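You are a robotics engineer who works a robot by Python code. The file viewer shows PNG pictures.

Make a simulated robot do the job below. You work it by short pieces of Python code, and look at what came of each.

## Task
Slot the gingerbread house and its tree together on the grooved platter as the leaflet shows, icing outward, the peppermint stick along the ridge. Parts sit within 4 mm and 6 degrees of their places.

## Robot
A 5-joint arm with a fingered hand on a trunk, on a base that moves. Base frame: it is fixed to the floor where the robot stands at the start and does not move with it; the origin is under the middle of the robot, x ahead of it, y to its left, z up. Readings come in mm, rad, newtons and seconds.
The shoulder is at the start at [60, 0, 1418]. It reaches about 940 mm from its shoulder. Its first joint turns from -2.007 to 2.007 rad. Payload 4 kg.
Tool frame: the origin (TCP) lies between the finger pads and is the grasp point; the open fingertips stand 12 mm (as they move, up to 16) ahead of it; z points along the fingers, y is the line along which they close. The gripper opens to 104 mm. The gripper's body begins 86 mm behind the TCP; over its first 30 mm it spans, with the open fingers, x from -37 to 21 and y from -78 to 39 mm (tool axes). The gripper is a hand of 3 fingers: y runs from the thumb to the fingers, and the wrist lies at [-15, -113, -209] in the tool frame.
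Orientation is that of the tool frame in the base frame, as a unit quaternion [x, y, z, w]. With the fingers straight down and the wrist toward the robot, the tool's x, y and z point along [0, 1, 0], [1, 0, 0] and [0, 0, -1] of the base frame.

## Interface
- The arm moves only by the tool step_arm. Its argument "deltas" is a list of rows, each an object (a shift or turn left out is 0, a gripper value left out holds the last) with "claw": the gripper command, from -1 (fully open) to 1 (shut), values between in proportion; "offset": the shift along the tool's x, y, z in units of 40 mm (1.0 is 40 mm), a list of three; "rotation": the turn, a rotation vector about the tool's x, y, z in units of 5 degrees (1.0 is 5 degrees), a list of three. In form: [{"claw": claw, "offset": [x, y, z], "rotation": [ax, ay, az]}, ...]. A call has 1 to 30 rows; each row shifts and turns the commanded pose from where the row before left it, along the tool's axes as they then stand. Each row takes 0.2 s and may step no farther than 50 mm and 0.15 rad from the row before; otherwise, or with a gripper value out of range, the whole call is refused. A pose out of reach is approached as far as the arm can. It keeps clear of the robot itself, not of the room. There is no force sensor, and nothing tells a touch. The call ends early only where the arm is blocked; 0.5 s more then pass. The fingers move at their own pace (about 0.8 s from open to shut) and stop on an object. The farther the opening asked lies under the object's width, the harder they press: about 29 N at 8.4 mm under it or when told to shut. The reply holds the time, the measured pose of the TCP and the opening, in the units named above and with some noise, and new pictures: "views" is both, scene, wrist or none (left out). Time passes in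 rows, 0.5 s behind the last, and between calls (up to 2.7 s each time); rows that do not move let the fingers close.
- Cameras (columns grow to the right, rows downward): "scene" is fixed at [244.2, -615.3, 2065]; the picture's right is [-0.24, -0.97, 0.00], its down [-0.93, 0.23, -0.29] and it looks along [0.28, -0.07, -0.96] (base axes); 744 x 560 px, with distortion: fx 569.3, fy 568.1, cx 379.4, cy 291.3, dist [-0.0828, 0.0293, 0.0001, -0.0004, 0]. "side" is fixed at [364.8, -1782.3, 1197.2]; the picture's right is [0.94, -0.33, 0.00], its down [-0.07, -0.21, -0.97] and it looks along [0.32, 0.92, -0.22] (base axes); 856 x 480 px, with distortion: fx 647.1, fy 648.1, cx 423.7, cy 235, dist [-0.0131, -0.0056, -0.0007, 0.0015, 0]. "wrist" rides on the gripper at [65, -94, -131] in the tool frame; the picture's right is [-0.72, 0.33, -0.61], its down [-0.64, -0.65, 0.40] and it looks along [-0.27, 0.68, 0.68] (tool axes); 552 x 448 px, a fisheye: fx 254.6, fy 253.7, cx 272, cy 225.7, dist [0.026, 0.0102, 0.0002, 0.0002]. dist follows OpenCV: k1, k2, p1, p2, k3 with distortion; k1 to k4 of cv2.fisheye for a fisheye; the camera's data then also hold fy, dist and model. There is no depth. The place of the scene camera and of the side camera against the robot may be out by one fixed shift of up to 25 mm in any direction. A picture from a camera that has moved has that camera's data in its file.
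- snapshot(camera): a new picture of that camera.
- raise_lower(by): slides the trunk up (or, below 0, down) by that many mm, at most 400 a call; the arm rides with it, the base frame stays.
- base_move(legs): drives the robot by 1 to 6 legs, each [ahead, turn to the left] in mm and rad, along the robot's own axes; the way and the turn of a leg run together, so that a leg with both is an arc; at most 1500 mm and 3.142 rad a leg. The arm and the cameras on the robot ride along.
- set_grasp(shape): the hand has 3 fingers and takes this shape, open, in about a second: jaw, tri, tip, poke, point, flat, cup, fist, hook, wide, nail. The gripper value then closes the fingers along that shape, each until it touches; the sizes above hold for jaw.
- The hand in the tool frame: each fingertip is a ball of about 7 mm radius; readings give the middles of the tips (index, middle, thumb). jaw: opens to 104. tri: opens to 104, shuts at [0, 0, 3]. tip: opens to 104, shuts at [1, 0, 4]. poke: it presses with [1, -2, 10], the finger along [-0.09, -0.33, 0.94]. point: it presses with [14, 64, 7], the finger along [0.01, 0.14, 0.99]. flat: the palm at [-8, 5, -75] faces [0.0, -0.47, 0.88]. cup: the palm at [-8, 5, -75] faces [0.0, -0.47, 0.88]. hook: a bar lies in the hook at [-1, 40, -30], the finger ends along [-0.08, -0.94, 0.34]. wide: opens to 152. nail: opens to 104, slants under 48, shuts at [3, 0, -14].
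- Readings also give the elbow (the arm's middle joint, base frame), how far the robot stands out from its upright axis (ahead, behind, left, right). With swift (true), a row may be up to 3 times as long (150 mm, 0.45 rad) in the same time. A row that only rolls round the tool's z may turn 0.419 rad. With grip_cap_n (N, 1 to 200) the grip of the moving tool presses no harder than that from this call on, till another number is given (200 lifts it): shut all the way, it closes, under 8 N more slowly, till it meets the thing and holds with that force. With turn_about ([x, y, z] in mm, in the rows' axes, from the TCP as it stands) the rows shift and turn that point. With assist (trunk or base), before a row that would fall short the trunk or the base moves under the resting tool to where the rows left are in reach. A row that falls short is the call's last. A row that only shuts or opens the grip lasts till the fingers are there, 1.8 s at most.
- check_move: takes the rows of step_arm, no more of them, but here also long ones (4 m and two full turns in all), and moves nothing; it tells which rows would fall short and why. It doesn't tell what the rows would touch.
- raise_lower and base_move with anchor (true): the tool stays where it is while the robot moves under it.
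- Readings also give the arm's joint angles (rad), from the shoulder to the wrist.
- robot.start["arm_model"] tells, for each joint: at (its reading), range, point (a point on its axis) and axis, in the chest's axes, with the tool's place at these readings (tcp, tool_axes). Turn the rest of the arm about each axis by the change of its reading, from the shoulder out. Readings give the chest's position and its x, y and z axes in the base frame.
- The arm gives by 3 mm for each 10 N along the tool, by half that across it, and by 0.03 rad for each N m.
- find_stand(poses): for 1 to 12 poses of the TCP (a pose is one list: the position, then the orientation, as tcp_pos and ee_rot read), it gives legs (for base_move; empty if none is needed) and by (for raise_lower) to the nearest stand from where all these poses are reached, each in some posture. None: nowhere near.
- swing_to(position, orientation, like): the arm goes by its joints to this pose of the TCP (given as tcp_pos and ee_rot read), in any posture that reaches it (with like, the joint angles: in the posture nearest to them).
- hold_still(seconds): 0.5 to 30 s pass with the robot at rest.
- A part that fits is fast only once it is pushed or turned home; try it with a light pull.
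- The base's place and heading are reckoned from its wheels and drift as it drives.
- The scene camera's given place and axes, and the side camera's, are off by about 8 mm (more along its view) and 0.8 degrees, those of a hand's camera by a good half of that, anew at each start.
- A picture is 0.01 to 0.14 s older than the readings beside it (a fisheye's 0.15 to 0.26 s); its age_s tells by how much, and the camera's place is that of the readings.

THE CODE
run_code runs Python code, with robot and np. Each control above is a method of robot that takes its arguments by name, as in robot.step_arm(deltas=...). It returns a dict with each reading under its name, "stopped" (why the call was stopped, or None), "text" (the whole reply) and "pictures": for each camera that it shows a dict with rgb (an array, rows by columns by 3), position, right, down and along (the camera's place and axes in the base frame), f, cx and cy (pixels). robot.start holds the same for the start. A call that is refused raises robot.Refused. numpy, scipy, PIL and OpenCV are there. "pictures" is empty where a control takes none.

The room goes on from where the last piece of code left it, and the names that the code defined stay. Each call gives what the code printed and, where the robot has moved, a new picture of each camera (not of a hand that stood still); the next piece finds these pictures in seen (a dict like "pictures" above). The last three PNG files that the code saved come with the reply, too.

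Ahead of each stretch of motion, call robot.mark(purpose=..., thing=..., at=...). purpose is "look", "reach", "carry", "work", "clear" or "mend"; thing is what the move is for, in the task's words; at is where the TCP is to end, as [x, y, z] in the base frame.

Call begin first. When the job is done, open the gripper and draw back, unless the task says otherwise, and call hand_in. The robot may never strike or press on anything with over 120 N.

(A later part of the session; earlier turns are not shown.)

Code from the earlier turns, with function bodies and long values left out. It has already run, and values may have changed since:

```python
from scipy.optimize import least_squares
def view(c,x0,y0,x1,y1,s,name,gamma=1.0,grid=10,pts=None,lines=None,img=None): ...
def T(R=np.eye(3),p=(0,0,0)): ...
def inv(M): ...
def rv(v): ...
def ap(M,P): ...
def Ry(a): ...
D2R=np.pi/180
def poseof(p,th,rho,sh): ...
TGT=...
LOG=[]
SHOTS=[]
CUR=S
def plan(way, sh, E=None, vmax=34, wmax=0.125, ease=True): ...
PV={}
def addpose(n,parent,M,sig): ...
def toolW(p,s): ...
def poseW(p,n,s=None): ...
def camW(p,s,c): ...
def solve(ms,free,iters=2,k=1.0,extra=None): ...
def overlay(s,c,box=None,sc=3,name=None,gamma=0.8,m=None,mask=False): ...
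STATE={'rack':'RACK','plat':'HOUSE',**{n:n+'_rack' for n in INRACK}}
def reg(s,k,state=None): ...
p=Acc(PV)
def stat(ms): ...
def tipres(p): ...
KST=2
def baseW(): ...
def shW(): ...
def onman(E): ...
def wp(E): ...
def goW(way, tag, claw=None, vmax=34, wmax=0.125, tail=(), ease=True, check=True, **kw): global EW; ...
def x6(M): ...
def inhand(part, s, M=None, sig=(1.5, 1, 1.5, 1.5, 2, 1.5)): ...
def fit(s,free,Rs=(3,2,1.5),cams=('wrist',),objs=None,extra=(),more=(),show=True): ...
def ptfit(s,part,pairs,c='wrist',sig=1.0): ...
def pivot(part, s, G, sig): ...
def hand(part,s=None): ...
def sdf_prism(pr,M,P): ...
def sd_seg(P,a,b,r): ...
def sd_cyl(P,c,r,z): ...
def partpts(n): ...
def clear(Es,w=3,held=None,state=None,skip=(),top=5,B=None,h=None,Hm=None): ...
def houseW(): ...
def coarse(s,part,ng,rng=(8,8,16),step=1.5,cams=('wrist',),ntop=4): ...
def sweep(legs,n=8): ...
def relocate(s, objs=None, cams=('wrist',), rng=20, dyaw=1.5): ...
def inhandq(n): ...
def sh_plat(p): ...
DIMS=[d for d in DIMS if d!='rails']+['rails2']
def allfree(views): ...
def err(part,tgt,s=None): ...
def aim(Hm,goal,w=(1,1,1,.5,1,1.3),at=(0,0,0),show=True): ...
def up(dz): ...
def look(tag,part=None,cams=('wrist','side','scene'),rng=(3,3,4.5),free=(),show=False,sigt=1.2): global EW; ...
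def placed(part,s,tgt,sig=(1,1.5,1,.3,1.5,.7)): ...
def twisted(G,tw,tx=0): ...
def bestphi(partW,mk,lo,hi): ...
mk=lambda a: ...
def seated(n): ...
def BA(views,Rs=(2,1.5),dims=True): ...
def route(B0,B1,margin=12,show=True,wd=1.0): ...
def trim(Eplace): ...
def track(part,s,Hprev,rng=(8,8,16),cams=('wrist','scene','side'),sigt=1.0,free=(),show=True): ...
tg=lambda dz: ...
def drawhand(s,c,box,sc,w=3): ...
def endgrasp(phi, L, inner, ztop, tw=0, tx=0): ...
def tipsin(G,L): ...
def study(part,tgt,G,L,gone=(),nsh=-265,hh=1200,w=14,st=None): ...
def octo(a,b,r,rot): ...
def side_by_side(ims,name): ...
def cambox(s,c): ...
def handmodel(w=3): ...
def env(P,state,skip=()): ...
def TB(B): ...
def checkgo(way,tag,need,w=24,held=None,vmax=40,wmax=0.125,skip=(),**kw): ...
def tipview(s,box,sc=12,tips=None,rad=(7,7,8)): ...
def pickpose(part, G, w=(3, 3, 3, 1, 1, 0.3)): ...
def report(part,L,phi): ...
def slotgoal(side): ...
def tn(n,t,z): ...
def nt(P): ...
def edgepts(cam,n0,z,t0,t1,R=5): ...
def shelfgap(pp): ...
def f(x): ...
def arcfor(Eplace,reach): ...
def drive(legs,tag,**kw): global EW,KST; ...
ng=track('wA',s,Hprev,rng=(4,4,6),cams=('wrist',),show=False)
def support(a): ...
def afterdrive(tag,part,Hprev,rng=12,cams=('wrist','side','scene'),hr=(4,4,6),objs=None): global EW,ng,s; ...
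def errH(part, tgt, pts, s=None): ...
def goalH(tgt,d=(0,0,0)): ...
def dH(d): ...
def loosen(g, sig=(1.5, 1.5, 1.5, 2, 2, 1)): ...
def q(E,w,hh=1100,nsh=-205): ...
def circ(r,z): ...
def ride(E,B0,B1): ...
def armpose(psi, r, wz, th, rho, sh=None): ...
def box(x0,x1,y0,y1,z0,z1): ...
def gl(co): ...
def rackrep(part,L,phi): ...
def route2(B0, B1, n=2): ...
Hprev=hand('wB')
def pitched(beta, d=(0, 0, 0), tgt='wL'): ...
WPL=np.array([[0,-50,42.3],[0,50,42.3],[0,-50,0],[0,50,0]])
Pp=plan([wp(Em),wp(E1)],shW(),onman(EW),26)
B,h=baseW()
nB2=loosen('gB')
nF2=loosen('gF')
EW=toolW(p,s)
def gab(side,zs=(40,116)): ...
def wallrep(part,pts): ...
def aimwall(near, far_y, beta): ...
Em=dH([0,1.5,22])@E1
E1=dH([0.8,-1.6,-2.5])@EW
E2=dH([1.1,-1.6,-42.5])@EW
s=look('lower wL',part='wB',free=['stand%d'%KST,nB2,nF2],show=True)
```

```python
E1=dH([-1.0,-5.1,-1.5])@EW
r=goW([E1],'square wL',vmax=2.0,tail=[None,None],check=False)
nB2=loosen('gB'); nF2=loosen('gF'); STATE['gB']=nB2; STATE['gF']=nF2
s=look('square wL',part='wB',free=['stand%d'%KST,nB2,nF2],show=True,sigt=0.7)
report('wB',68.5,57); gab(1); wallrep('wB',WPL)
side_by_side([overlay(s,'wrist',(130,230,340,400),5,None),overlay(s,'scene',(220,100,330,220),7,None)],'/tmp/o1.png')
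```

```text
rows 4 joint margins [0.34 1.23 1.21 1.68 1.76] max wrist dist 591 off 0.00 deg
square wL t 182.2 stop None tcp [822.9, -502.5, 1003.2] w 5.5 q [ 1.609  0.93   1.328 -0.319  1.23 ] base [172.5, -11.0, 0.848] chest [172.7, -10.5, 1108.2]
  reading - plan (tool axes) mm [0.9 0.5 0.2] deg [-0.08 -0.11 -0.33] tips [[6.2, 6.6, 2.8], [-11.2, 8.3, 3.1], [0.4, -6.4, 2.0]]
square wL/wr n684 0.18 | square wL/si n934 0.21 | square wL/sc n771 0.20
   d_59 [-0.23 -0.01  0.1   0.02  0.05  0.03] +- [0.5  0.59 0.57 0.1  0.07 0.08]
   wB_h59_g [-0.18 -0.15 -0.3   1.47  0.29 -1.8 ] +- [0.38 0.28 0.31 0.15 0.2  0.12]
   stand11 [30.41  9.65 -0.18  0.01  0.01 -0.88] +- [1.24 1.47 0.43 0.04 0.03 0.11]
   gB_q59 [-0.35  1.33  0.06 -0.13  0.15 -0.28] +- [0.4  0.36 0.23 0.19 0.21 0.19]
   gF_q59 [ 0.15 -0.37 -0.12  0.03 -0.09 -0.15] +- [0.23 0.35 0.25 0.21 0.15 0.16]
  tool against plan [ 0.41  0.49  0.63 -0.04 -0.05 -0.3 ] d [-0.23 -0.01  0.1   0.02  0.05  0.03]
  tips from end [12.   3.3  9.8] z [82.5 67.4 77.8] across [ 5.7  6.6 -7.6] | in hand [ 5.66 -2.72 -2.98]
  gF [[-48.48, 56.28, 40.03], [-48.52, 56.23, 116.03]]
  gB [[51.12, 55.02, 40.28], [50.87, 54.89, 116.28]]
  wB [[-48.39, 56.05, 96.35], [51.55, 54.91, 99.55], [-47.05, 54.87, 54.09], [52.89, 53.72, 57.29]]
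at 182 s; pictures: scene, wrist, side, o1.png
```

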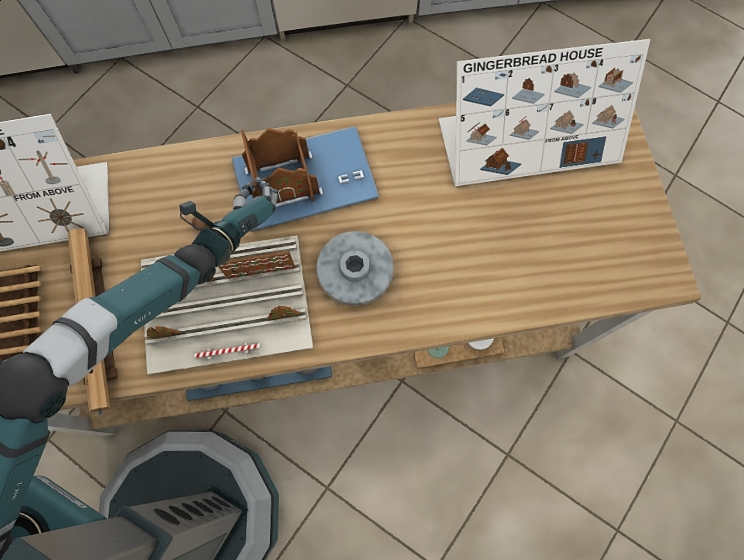

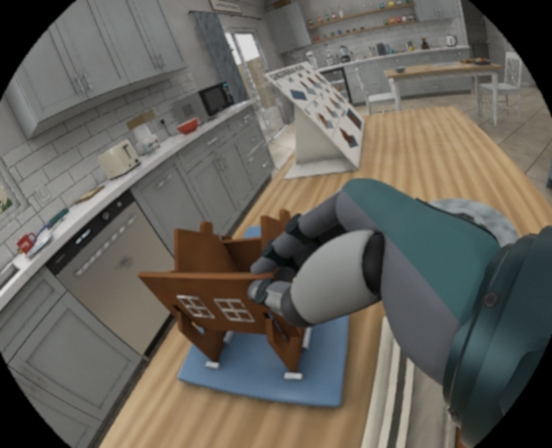

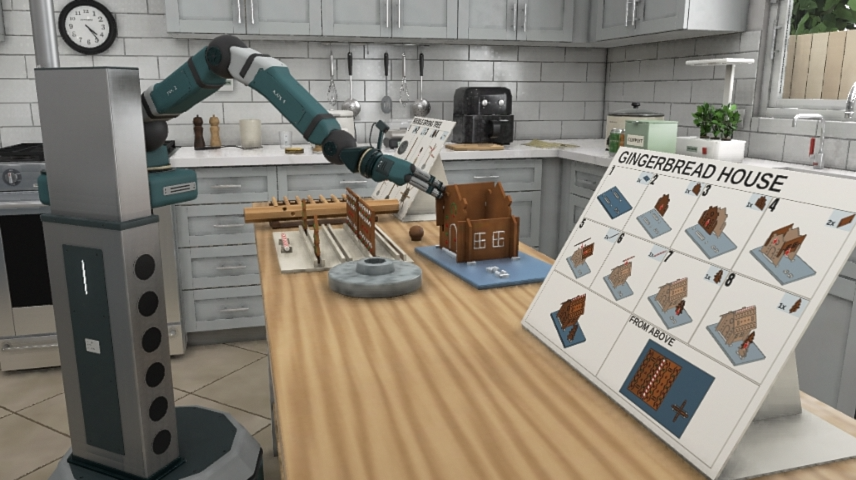

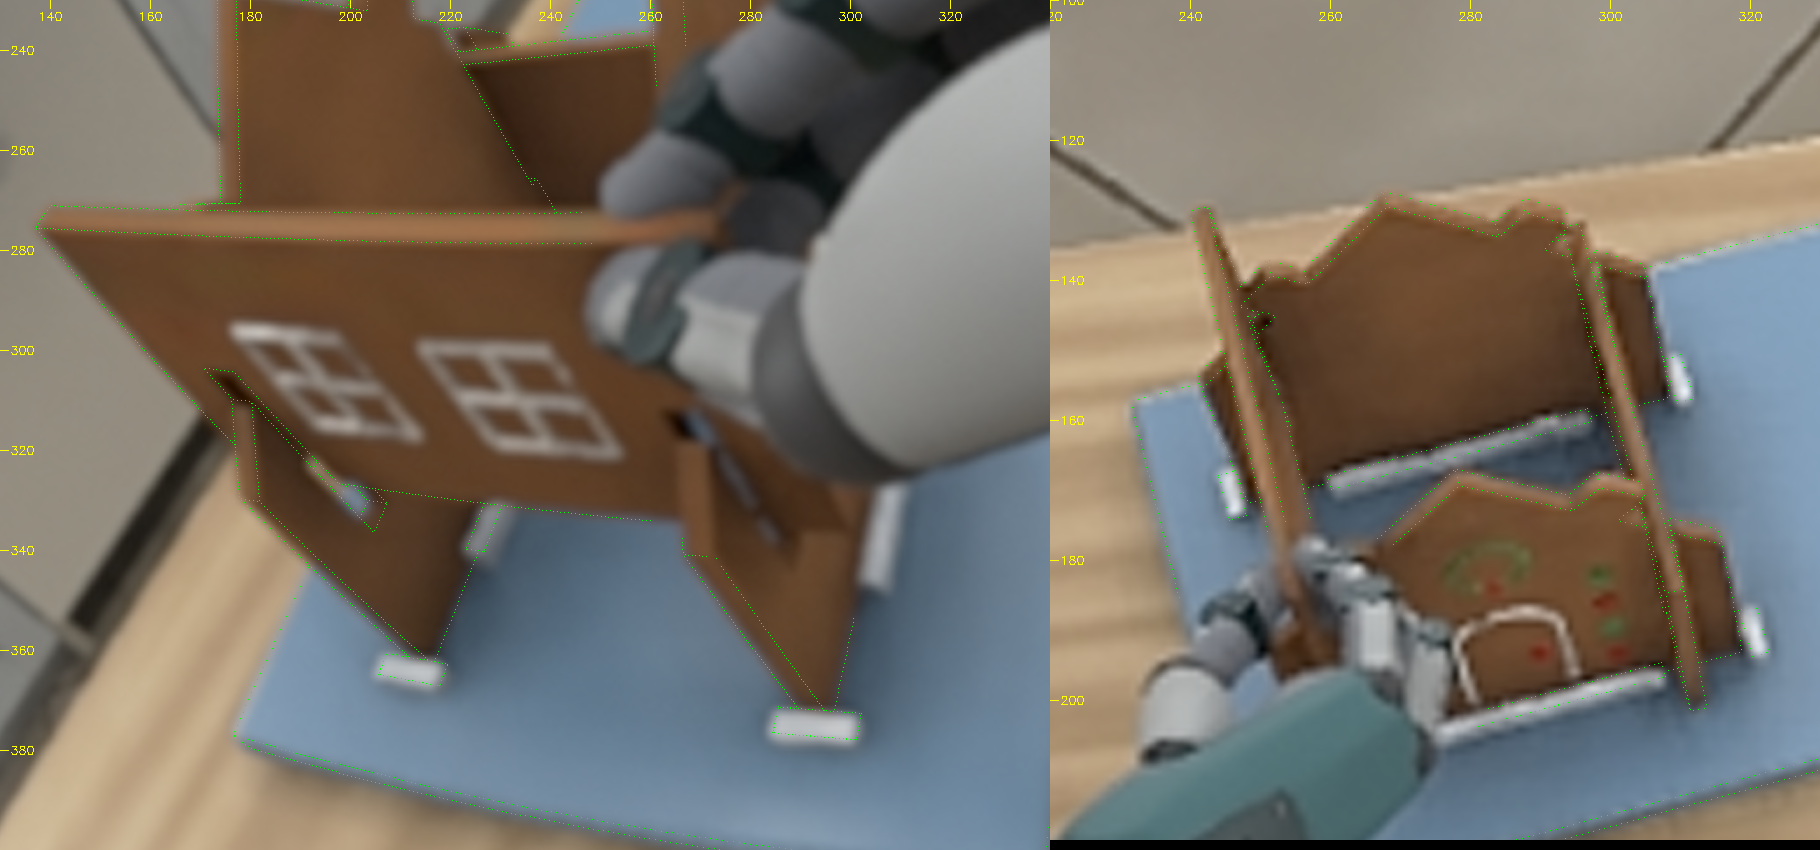

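```python
TGT['wL']=slotgoal(1)
def aimwall2(x,z,beta,dy=0):
    Hm=hand('wB'); c_=ap(TGT['wL'],[0,-50,0]); E=aim(Hm,pitched(beta,(x-c_[0],dy,z)),w=(3,3,3,2,2,1),at=(0,-50,20))
    print('  aim',ap(inv(houseW())@E@Hm,WPL).round(2).tolist()); return E
E1=aimwall2(-48.8,52,1.9); E2=aimwall2(-48.8,44,1.9)
r=goW([E1,E2],'mouth wL',vmax=3,wmax=0.015,tail=[None,None],check=False)
s=look('mouth wL',part='wB',free=['stand%d'%KST,nB2,nF2],show=True,sigt=0.7)
report('wB',68.5,57); gab(1); wallrep('wB',WPL)
side_by_side([overlay(s,'wrist',(140,230,340,400),6,None),overlay(s,'side',(420,170,530,270),7,None)],'/tmp/o1.png')
```

```text
slots [-48.49  56.23  60.03] [51.05 54.95 60.28]
  best reachable error [-0.    0.   -0.   -0.05 -0.05 -0.53]
  aim [[-50.18, 56.26, 94.28], [49.74, 54.04, 97.51], [-48.81, 56.22, 52.0], [51.11, 54.01, 55.23]]
  best reachable error [-0.    0.   -0.   -0.05 -0.05 -0.53]
  aim [[-50.18, 56.26, 86.28], [49.74, 54.04, 89.51], [-48.81, 56.22, 44.0], [51.11, 54.01, 47.23]]
rows 6 joint margins [0.34 1.24 1.23 1.69 1.75] max wrist dist 593 off 0.00 deg
mouth wL t 183.9 stop None tcp [822.0, -503.6, 993.7] w 5.6 q [ 1.611  0.944  1.326 -0.318  1.253] base [172.5, -11.0, 0.848] chest [172.7, -10.4, 1108.2]
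  reading - plan (tool axes) mm [1.4 0.2 0.1] deg [-0.16  0.16 -0.13] tips [[7.3, 6.8, 2.3], [-11.2, 8.3, 3.1], [0.4, -6.4, 2.0]]
mouth wL/wr n710 0.15 | mouth wL/si n933 0.21 | mouth wL/sc n734 0.19
   d_60 [-0.31 -0.01  0.14  0.03  0.05  0.05] +- [0.5  0.59 0.57 0.1  0.07 0.08]
   wB_h60_g [-0.07 -0.09 -0.14 -0.2   0.89 -1.84] +- [0.39 0.29 0.32 0.16 0.21 0.11]
   stand11 [30.16  9.8  -0.24  0.02  0.01 -0.93] +- [1.23 1.46 0.43 0.04 0.03 0.11]
   gB_q59 [-0.22  1.45 -0.02 -0.11  0.05 -0.26] +- [0.41 0.37 0.21 0.18 0.21 0.2 ]
   gF_q59 [-0.01 -0.97 -0.03 -0.03 -0.07 -0.13] +- [0.21 0.32 0.25 0.19 0.13 0.14]
  tool against plan [-0.06 -0.45  0.27 -0.08  0.25 -0.06] d [-0.31 -0.01  0.14  0.03  0.05  0.05]
  tips from end [12.2  3.2 10.1] z [83.4 67.2 78. ] across [ 6.2  6.3 -7.4] | in hand [ 5.4  -1.93 -4.86]
  gF [[-48.66, 55.73, 40.06], [-48.68, 55.76, 116.06]]
  gB [[51.05, 54.92, 40.19], [50.93, 54.82, 116.19]]
  wB [[-50.14, 55.24, 86.2], [49.74, 54.22, 91.02], [-48.12, 53.8, 43.98], [51.76, 52.79, 48.79]]
at 184 s; pictures: scene, wrist, side, o1.png
```

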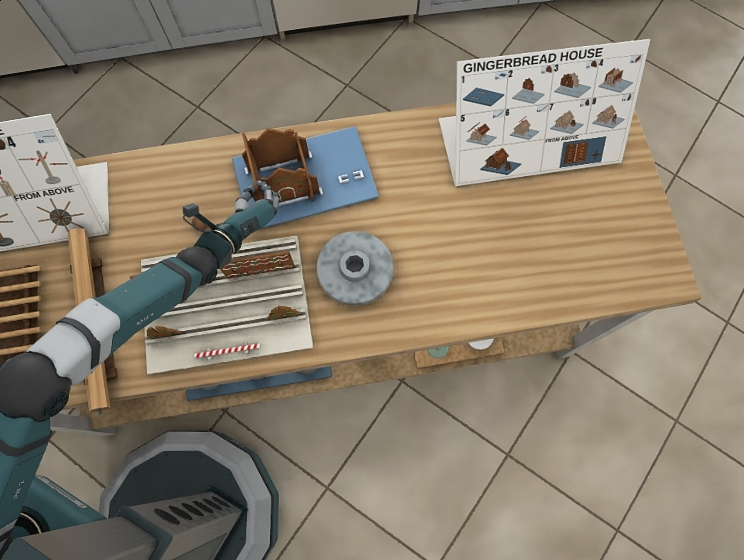

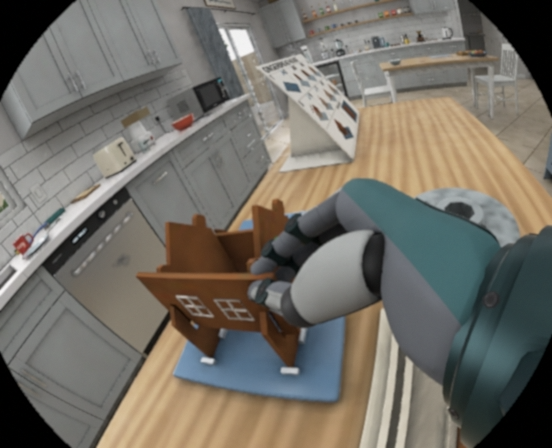

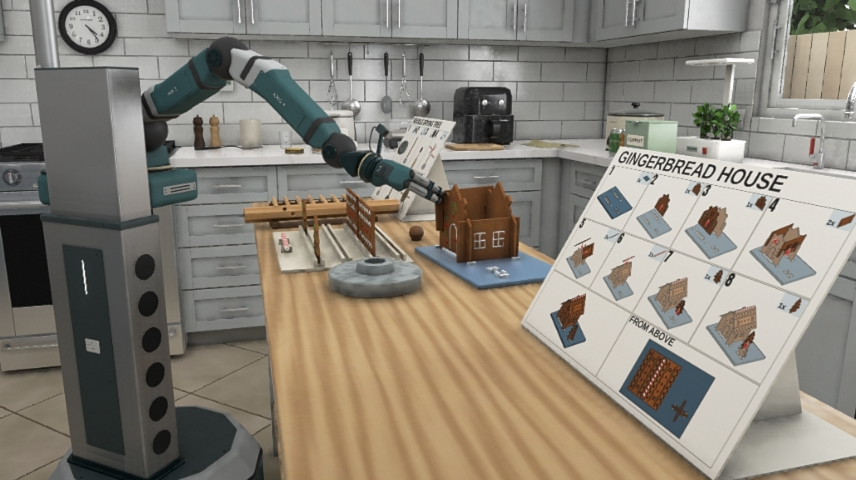

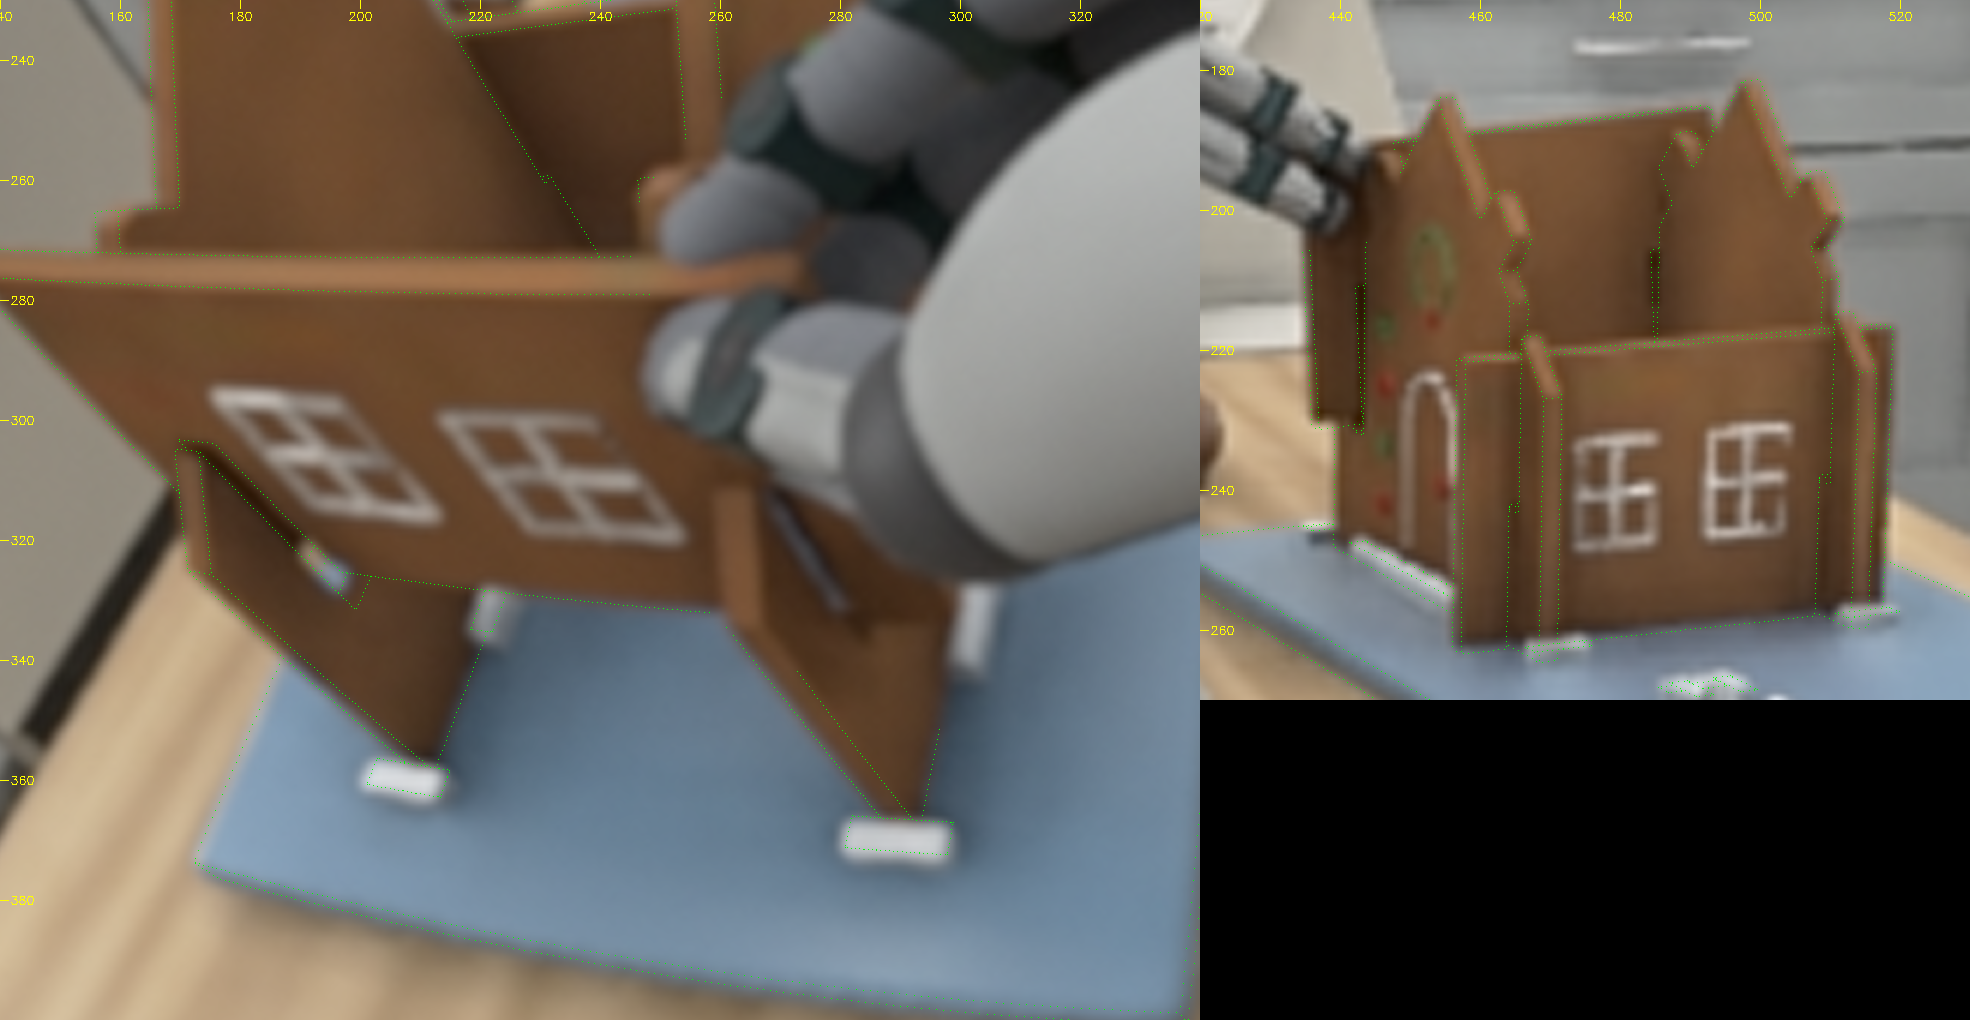

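```python
for dz in (-36,-40,-43): clear([dH([0.2,0.9,dz])@EW],w=6,skip=('gF','wB','gB'),top=3)
E1=dH([0,0.9,-3])@EW; E2=dH([0.2,0.9,-36])@EW
r=checkgo([E1,E2],'enter wL',2.5,w=6,vmax=5,tail=[None,None],skip=('gF','wB','gB'))
nB2=loosen('gB'); nF2=loosen('gF'); STATE['gB']=nB2; STATE['gF']=nF2
s=look('enter wL',part='wB',free=['stand%d'%KST,nB2,nF2],show=True,sigt=0.7)
report('wB',68.5,57); gab(1); wallrep('wB',WPL); clear([EW],w=6,skip=('wB',),top=3)
side_by_side([overlay(s,'wrist',(130,200,340,400),5,None),overlay(s,'side',(340,140,530,270),4.8,None)],'/tmp/o1.png')
```

```text
clear: ring-rB 6.1@0, palm-rB 15.5@0, wrist-rB 18.3@0
  clear: ring-rB 2.1@0, palm-rB 13.0@0, wrist-rB 14.6@0
  clear: ring-rB -0.9@0, palm-rB 11.4@0, wrist-rB 11.8@0
  clear: ring-rB 6.1@8, palm-rB 15.4@8, wrist-rB 18.4@8, wrist-rA 24.5@8, ring-rA 32.2@8
rows 9 joint margins [0.34 1.26 1.23 1.63 1.75] max wrist dist 595 off 0.00 deg
enter wL t 186.4 stop None tcp [820.1, -503.1, 958.4] w 6.2 q [ 1.611  1.004  1.319 -0.363  1.258] base [172.5, -11.1, 0.848] chest [172.4, -10.3, 1108.2]
  reading - plan (tool axes) mm [ 1.1  1.2 -2.3] deg [ 0.02 -0.22  0.3 ] tips [[5.9, 7.5, 2.7], [-11.2, 8.3, 3.1], [-0.2, -6.7, 0.5]]
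enter wL/wr n847 0.21 | enter wL/si n902 0.21 | enter wL/sc n680 0.20
   d_61 [ 0.31 -0.03 -0.16 -0.02  0.02  0.01] +- [0.5  0.59 0.57 0.1  0.06 0.07]
   wB_h61_g [0.24 0.31 0.5  0.14 1.14 1.  ] +- [0.47 0.34 0.34 0.21 0.27 0.13]
   stand11 [31.26 10.55  0.25 -0.02 -0.02 -1.  ] +- [1.2  1.41 0.43 0.04 0.03 0.11]
   gB_q61 [-0.17 -0.15  0.01  0.11  0.01 -0.11] +- [0.34 0.3  0.17 0.15 0.17 0.17]
   gF_q61 [0.02 1.19 0.08 0.05 0.07 0.07] +- [0.27 0.31 0.18 0.15 0.13 0.11]
  tool against plan [ 1.31  0.38 -2.55 -0.   -0.17  0.31] d [ 0.31 -0.03 -0.16 -0.02  0.02  0.01]
  tips from end [11.4  2.5  7.9] z [82.1 67.4 78.2] across [ 6.4  6.1 -8.3] | in hand [ 5.5  -0.74 -3.92]
  gF [[-48.65, 56.89, 40.19], [-48.58, 56.86, 116.19]]
  gB [[51.32, 55.14, 40.09], [51.19, 55.2, 116.09]]
  wB [[-50.38, 56.66, 53.88], [49.37, 54.67, 60.74], [-47.49, 55.99, 11.69], [52.25, 53.99, 18.54]]
  clear: index-gF 1.7@0, thumb-gF 3.2@0, middle-gF 9.7@0
at 186 s; pictures: scene, wrist, side, o1.png
```

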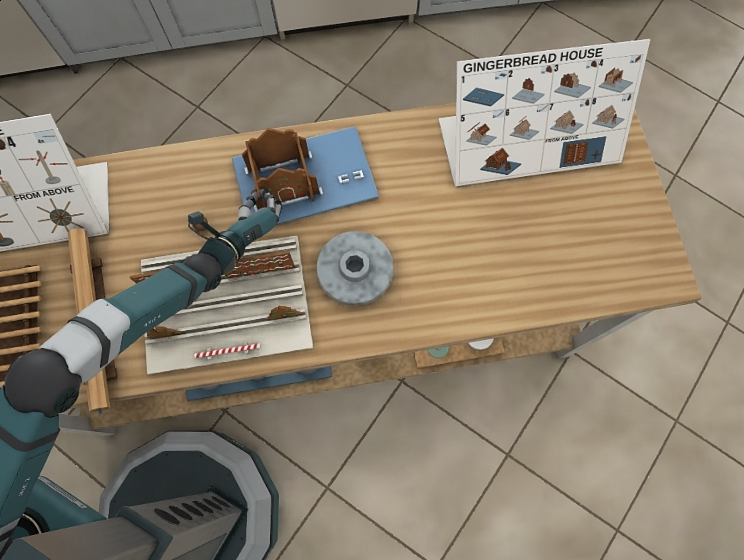

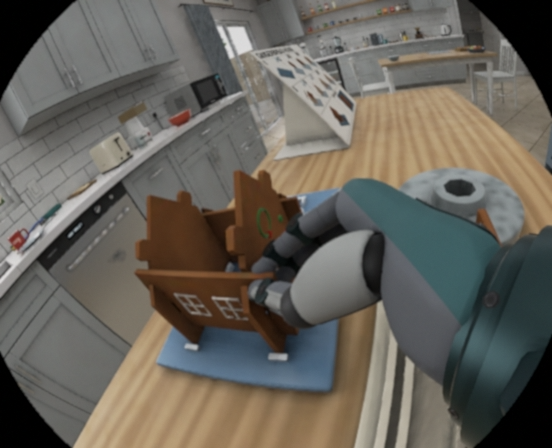

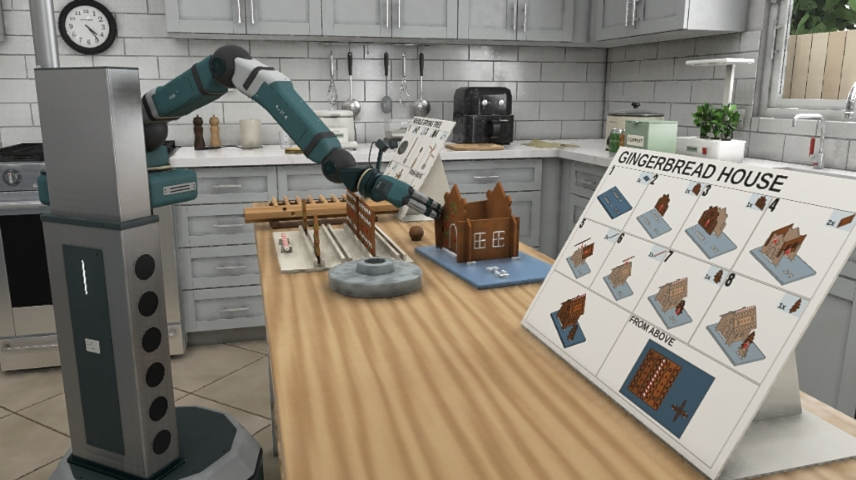

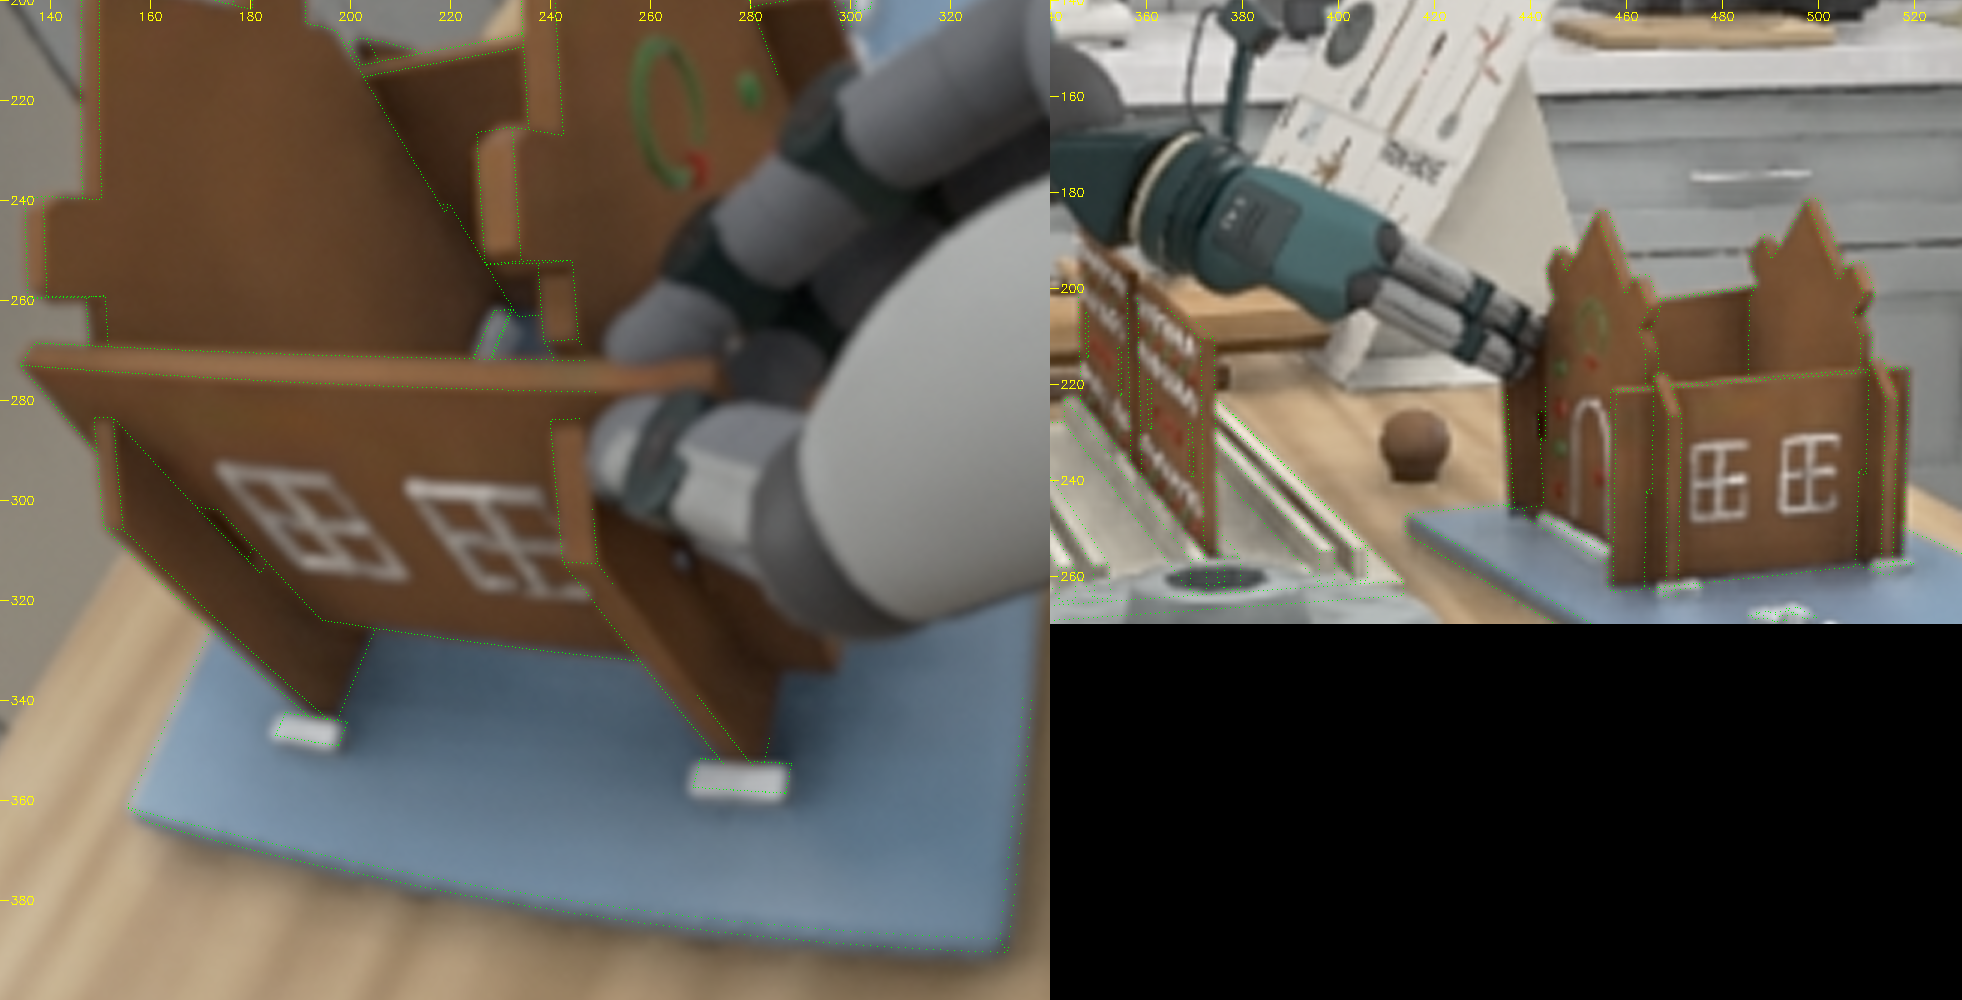

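```python
def rotH(axis,deg,c): return houseW()@T(p=c)@T(rv(np.array(axis,float)*deg*D2R))@T(p=-np.array(c,float))@inv(houseW())
E1=poseof(*wp(dH([0.2,0,-9.8])@rotH([0,1,0],2.3,[-50.2,56,60])@EW),shW())
print(ap(inv(houseW())@E1@hand('wB'),WPL).round(1))
r=checkgo([E1],'seat wL',2.5,w=6,vmax=3,wmax=0.012,tail=[None,None],skip=('gF','wB','gB'))
s=look('seat wL',part='wB',free=['stand%d'%KST,nB2,nF2],show=True,sigt=0.7)
report('wB',68.5,57); gab(1); wallrep('wB',WPL); clear([EW],w=6,skip=('wB',),top=5)
side_by_side([overlay(s,'wrist',(130,200,340,400),5,None),overlay(s,'side',(340,140,530,270),4.8,None)],'/tmp/o1.png')
```

```text
[[-50.2  57.   44.2]
 [ 49.7  56.1  47.5]
 [-48.8  56.5   1.9]
 [ 51.2  55.6   5.3]]
  clear: ring-rB 6.0@4, palm-rB 15.4@4, wrist-rB 18.8@4, wrist-rA 25.4@4, ring-rA 33.1@4
rows 5 joint margins [0.34 1.32 1.25 1.65 1.75] max wrist dist 598 off 0.00 deg
seat wL t 188.1 stop None tcp [821.7, -502.5, 956.9] w 6.1 q [ 1.609  1.012  1.297 -0.342  1.234] base [172.5, -11.1, 0.848] chest [168.8, -9.7, 1108.5]
  reading - plan (tool axes) mm [ 6.6  0.3 -3.5] deg [-0.3   0.89 -0.63] tips [[4.9, 7.7, 2.1], [-11.2, 8.3, 3.1], [1.3, -6.7, 1.5]]
seat wL/wr n829 0.16 | seat wL/si n900 0.21 | seat wL/sc n680 0.20
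   d_62 [ 0.14 -0.07 -0.08  0.09 -0.17  0.24] +- [0.5  0.59 0.57 0.1  0.07 0.07]
   wB_h62_g [0.51 0.26 0.18 0.11 0.49 0.35] +- [0.48 0.34 0.35 0.21 0.27 0.13]
   stand11 [31.16 11.93  0.11  0.02  0.01 -1.06] +- [1.21 1.42 0.43 0.04 0.03 0.11]
   gB_q61 [-0.53 -0.62  0.15  0.18 -0.02 -0.31] +- [0.34 0.29 0.16 0.15 0.18 0.17]
   gF_q61 [ 0.34  0.91  0.01 -0.05  0.72  0.05] +- [0.25 0.3  0.18 0.15 0.13 0.11]
  tool against plan [ 6.76  0.17 -3.79 -0.23  0.67 -0.38] d [ 0.14 -0.07 -0.08  0.09 -0.17  0.24]
  tips from end [9.9 2.1 9.2] z [81.2 67.2 78.5] across [ 6.2  5.9 -8.4] | in hand [ 5.59 -0.23 -3.59]
  gF [[-47.86, 56.66, 40.02], [-46.92, 56.75, 116.01]]
  gB [[51.9, 55.65, 40.16], [51.81, 55.79, 116.16]]
  wB [[-49.27, 56.61, 51.79], [50.58, 55.47, 57.11], [-47.02, 56.01, 9.55], [52.83, 54.87, 14.87]]
  clear: index-gF 1.6@0, thumb-gF 3.0@0, middle-gF 9.8@0, ring-rB 11.0@0, palm-rB 18.5@0
at 188 s; pictures: scene, wrist, side, o1.png
```

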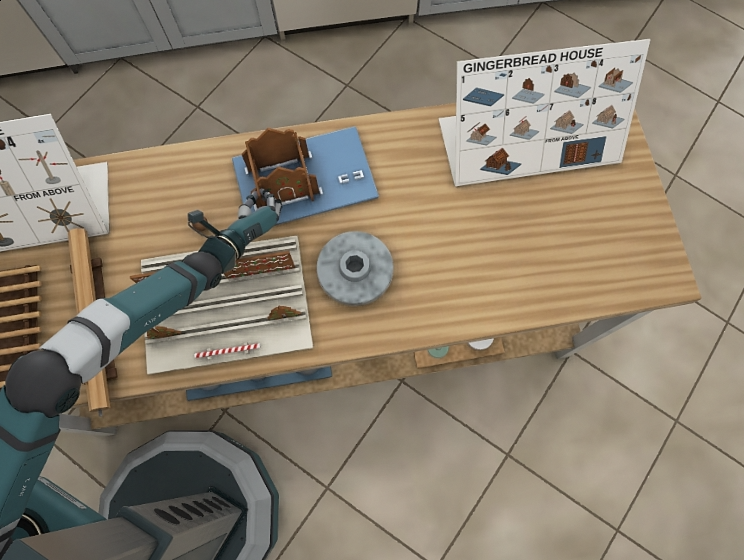

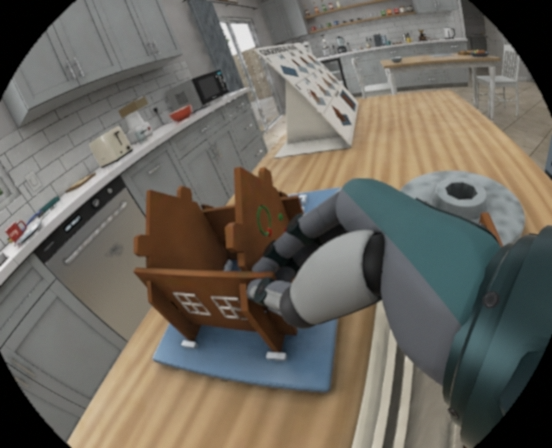

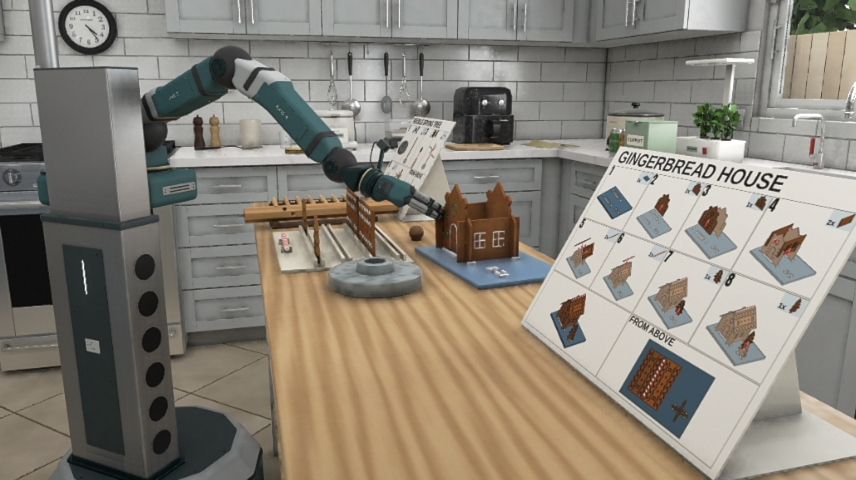

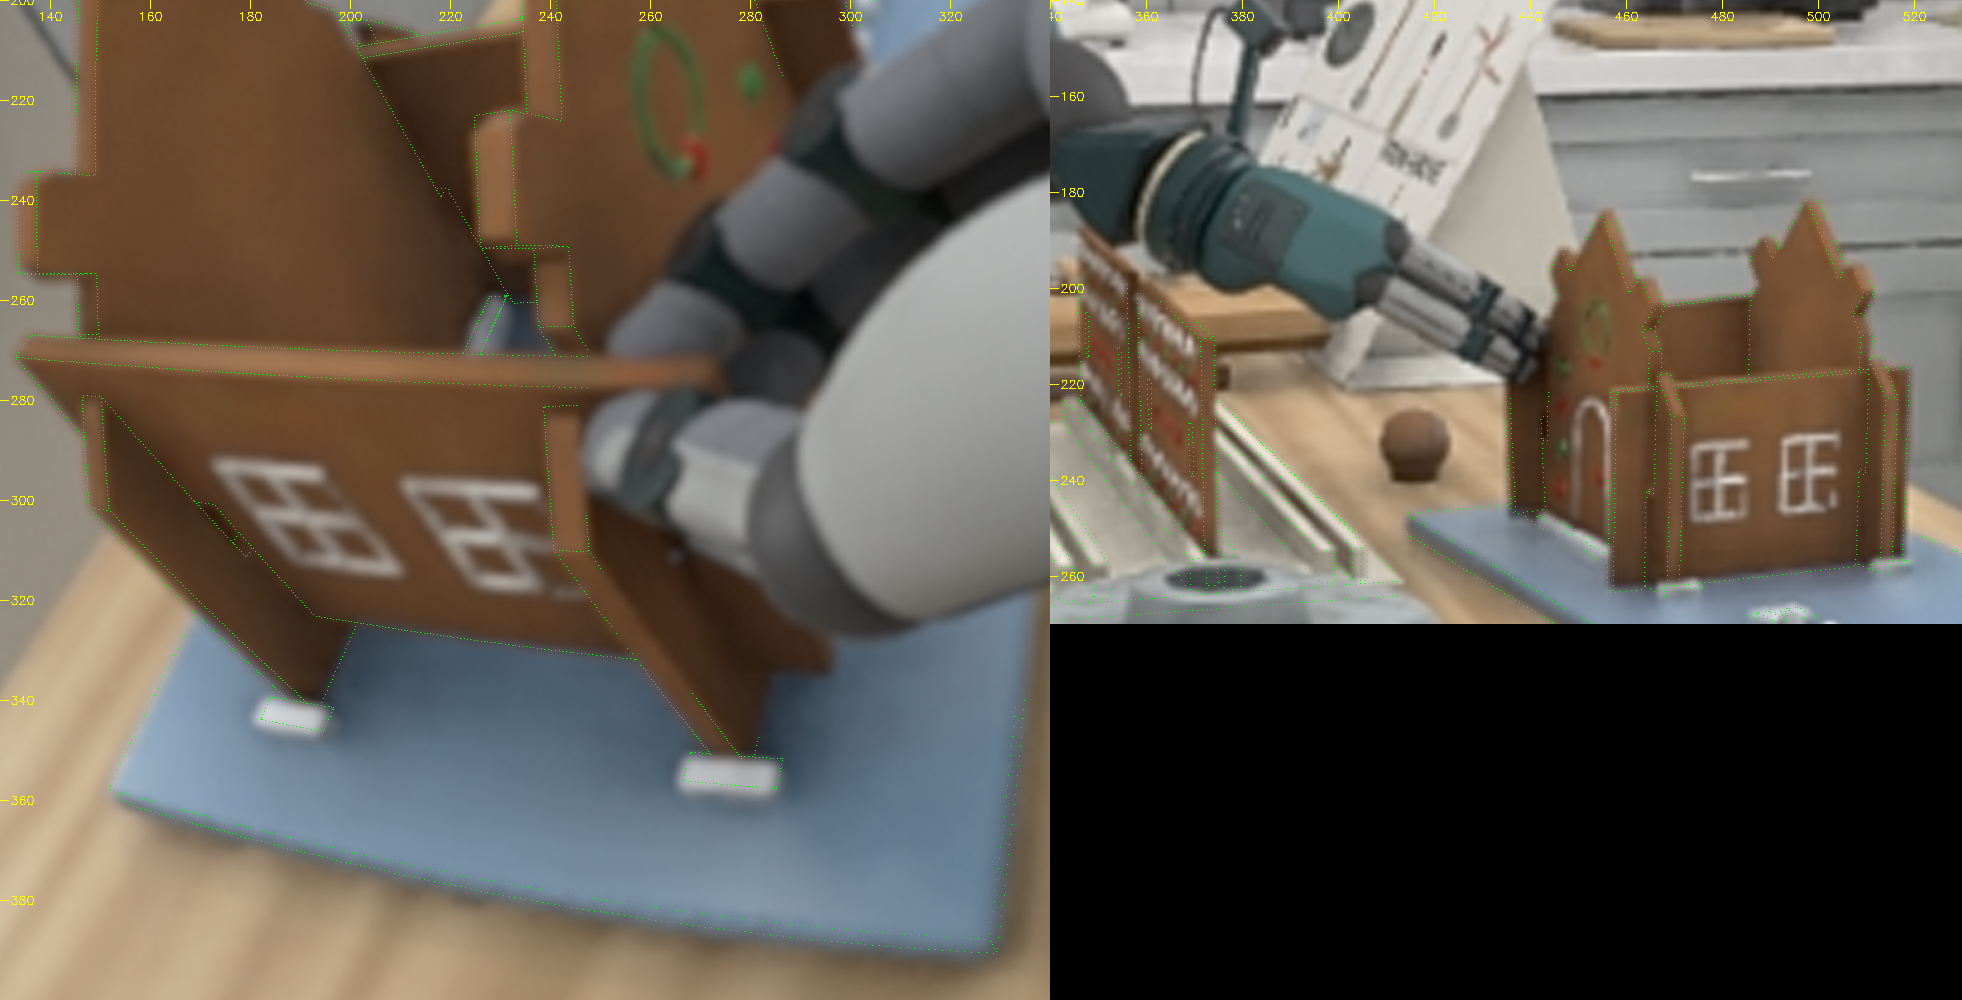

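```python
for tag,d in LOG[-5:]: print(tag,d['joint angles'],d['chest position'],d['chest axes'],d['tcp_pos'])
B,h=baseW(); clear([EW],w=6,skip=('wB','gF'),top=8,B=B,h=h)
for n_ in ('rA','rB'):
    nn=n_+'_chk'; addpose(nn,'W',poseW(p,n_+'_rack'),(2,2,2,2,3,1)); o_=s['state'][n_]; s['state'][n_]=nn; fit(s,[nn],Rs=(2,1.5),cams=('side','scene','wrist')); s['state'][n_]=o_
a_=overlay(s,'side',(310,140,400,230),10,None); b_=view(camW(p,s,'scene'),120,200,300,310,5.5,None)
side_by_side([a_,b_],'/tmp/o1.png')
```

```text
lower wL [1.604, 0.916, 0.0, 1.351, 0.0, -0.326, 1.241] [172.8, -10.5, 1108.2] [[0.6666, 0.7454, 0.0], [-0.7454, 0.6666, 0.0002], [0.0002, -0.0001, 1.0]] [822.8, -497.0, 1004.1]
square wL [1.609, 0.93, 0.0, 1.328, 0.0, -0.319, 1.23] [172.7, -10.5, 1108.2] [[0.6666, 0.7454, 0.0], [-0.7454, 0.6666, 0.0002], [0.0001, -0.0001, 1.0]] [822.9, -502.5, 1003.2]
mouth wL [1.611, 0.944, 0.0, 1.326, 0.0, -0.318, 1.253] [172.7, -10.4, 1108.2] [[0.6666, 0.7454, 0.0], [-0.7454, 0.6666, 0.0001], [0.0001, -0.0001, 1.0]] [822.0, -503.6, 993.7]
enter wL [1.611, 1.004, 0.0, 1.319, 0.0, -0.363, 1.258] [172.4, -10.3, 1108.2] [[0.6666, 0.7454, 0.0001], [-0.7454, 0.6666, -0.0002], [-0.0002, 0.0001, 1.0]] [820.1, -503.1, 958.4]
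seat wL [1.609, 1.012, 0.0, 1.297, 0.0, -0.342, 1.234] [168.8, -9.7, 1108.5] [[0.6666, 0.7454, 0.0002], [-0.7454, 0.6666, -0.0016], [-0.0013, 0.0009, 1.0]] [821.7, -502.5, 956.9]
  clear: ring-rB 11.0@0, palm-rB 18.5@0, wrist-rB 23.3@0, wrist-rA 29.1@0, ring-rA 35.3@0, forearm-rA 37.1@0, forearm-rB 37.3@0, middle-rB 57.8@0
seat wL/si n912 0.21 | seat wL/sc n677 0.20 | seat wL/wr n787 0.17
   d_62 [ 0.16 -0.05 -0.08  0.1  -0.18  0.25] +- [0.07 0.08 0.05 0.04 0.03 0.04]
   rA_chk [-0.49  0.07 -0.    0.   -0.12 -0.09] +- [0.8  1.98 2.   1.99 0.82 0.29]
seat wL/si n905 0.22 | seat wL/sc n678 0.20 | seat wL/wr n789 0.16
   d_62 [ 0.11 -0.08 -0.07  0.09 -0.16  0.24] +- [0.08 0.08 0.06 0.04 0.04 0.04]
   rB_chk [ 0.52 -0.09 -1.4   0.19 -0.81 -0.01] +- [0.6  0.86 0.64 0.68 0.35 0.3 ]
at 188 s; pictures: o1.png
```

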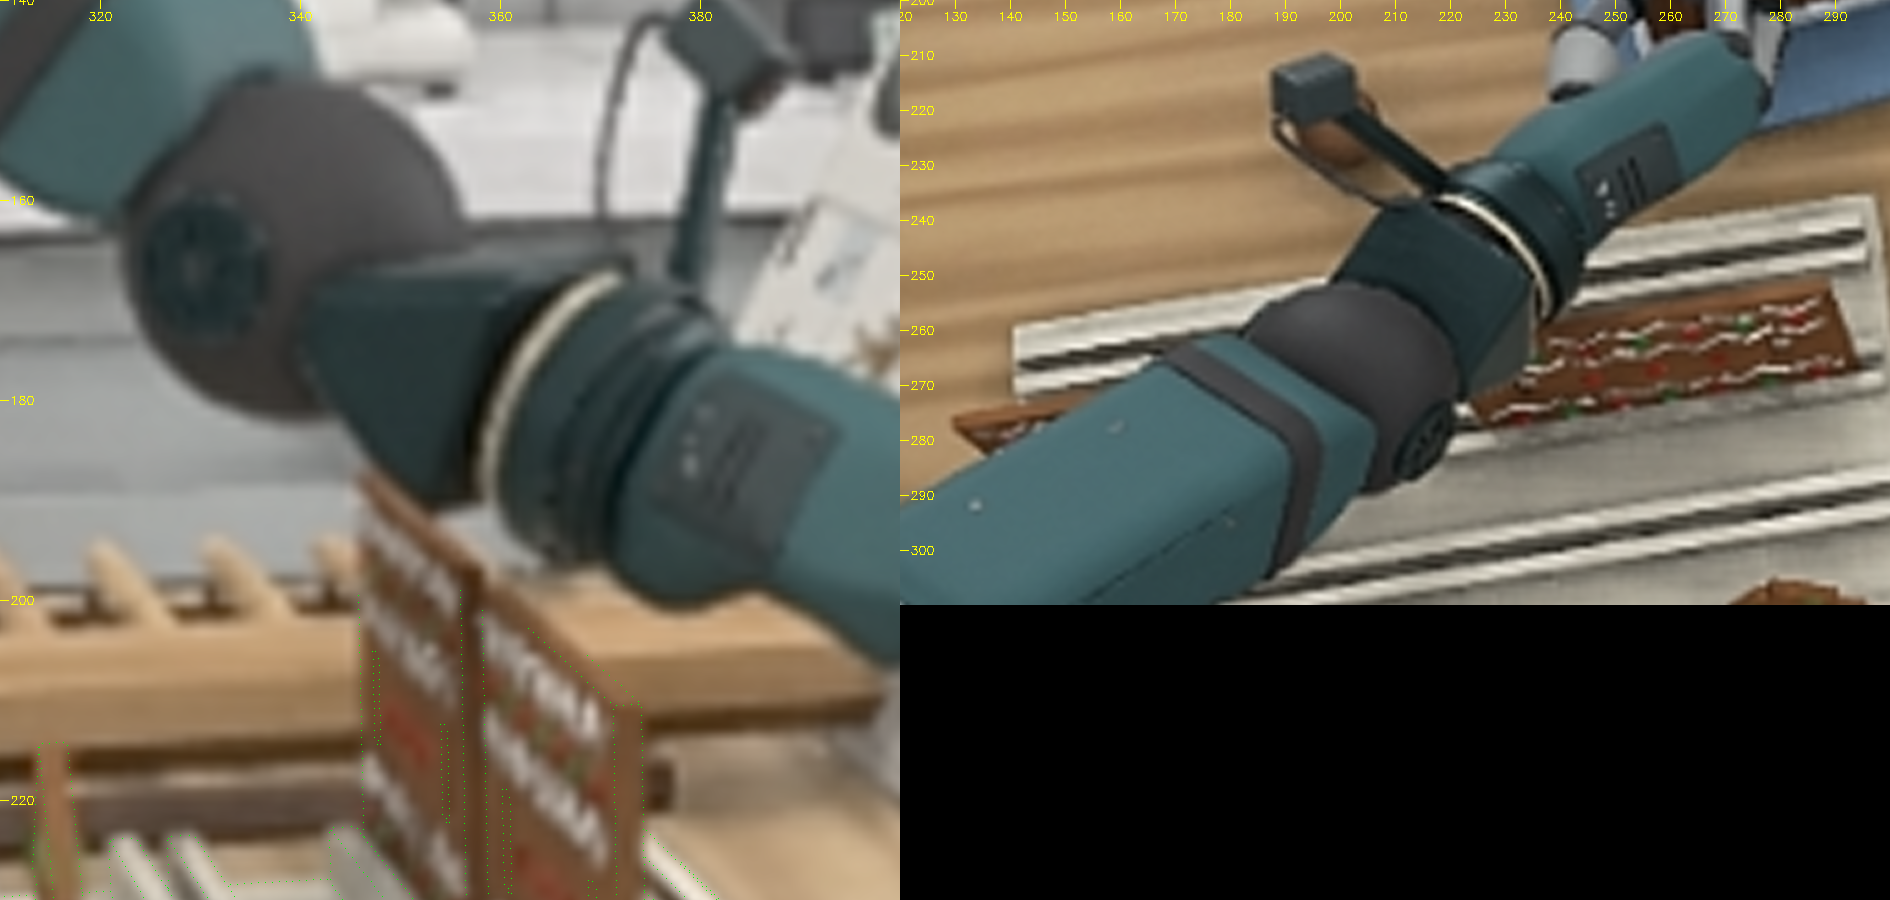

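```python
print({k:PV[k].round(2) for k in DIMS})
s50=SHOTS[50]; c=camW(p,s50,'wrist'); MF=poseW(p,s50['state']['gF'],s50)
def onplane(c,uv,M,x=0):
    Mi=inv(M); f_=lambda a:c.proj(ap(M,[[x,a[0],a[1]]]))[0]-uv; return least_squares(f_,[0,50]).x
for uv in ((289,164),(291.5,175.5),(294.5,186),(297,196),(336,158),(337,170)): print(uv,onplane(c,np.array(uv),MF,-4).round(1))
print('tips in gF',ap(inv(poseW(p,STATE['gF']))@EW,CUR['fingertips']).round(1))
a_=view(camW(p,s,'side'),425,195,470,260,14,None,gamma=0.55); b_=view(camW(p,s,'wrist'),235,235,315,355,8,None,gamma=0.55); c_=view(camW(p,s,'scene'),240,180,290,220,14,None,gamma=0.6)
side_by_side([a_,b_,c_],'/tmp/o1.png')
```

```text
{'t': array([5.68]), 'gable': array([ 73.64, 149.99,   1.01,  54.97,   3.96,  39.76,  43.45,  61.25,  13.8 ]), 'wall': array([68.53, 84.39, 49.96,  4.26, 42.34]), 'roof': array([ 75.73, 105.09,  49.92,   4.62,  41.38,  64.32]), 'tree': array([20.91, 21.28, 36.72, 18.74, 43.53, 29.25, 13.02, 65.86, 21.4 , 96.24,  4.25, 45.13]), 'rack': array([ 264.34, -359.14,    6.39,   74.8 ,   54.91,    3.91,    6.6 ,   14.16,   -5.48, -354.07]), 'plat': array([ -98.13,   98.79, -203.8 ,  103.89,    9.06]), 'stops': array([77.82,  2.93,  8.87,  5.68]), 'tstops': array([ -34.99, -155.19,    6.87,   21.87,   26.06]), 'rails2': array([49.81,  6.66,  2.64,  8.77, 45.11])}
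(289, 164) [33.6 76.6]
(291.5, 175.5) [34.  57.9]
(294.5, 186) [33.3 39.8]
(297, 196) [33.1 21.9]
(336, 158) [-32.9  76. ]
(337, 170) [-32.   57.4]
tips in gF [[-12.6  49.2  90.1]
 [-19.6  49.3  75.6]
 [-13.2  63.8  87.2]]
at 188 s; pictures: o1.png
```

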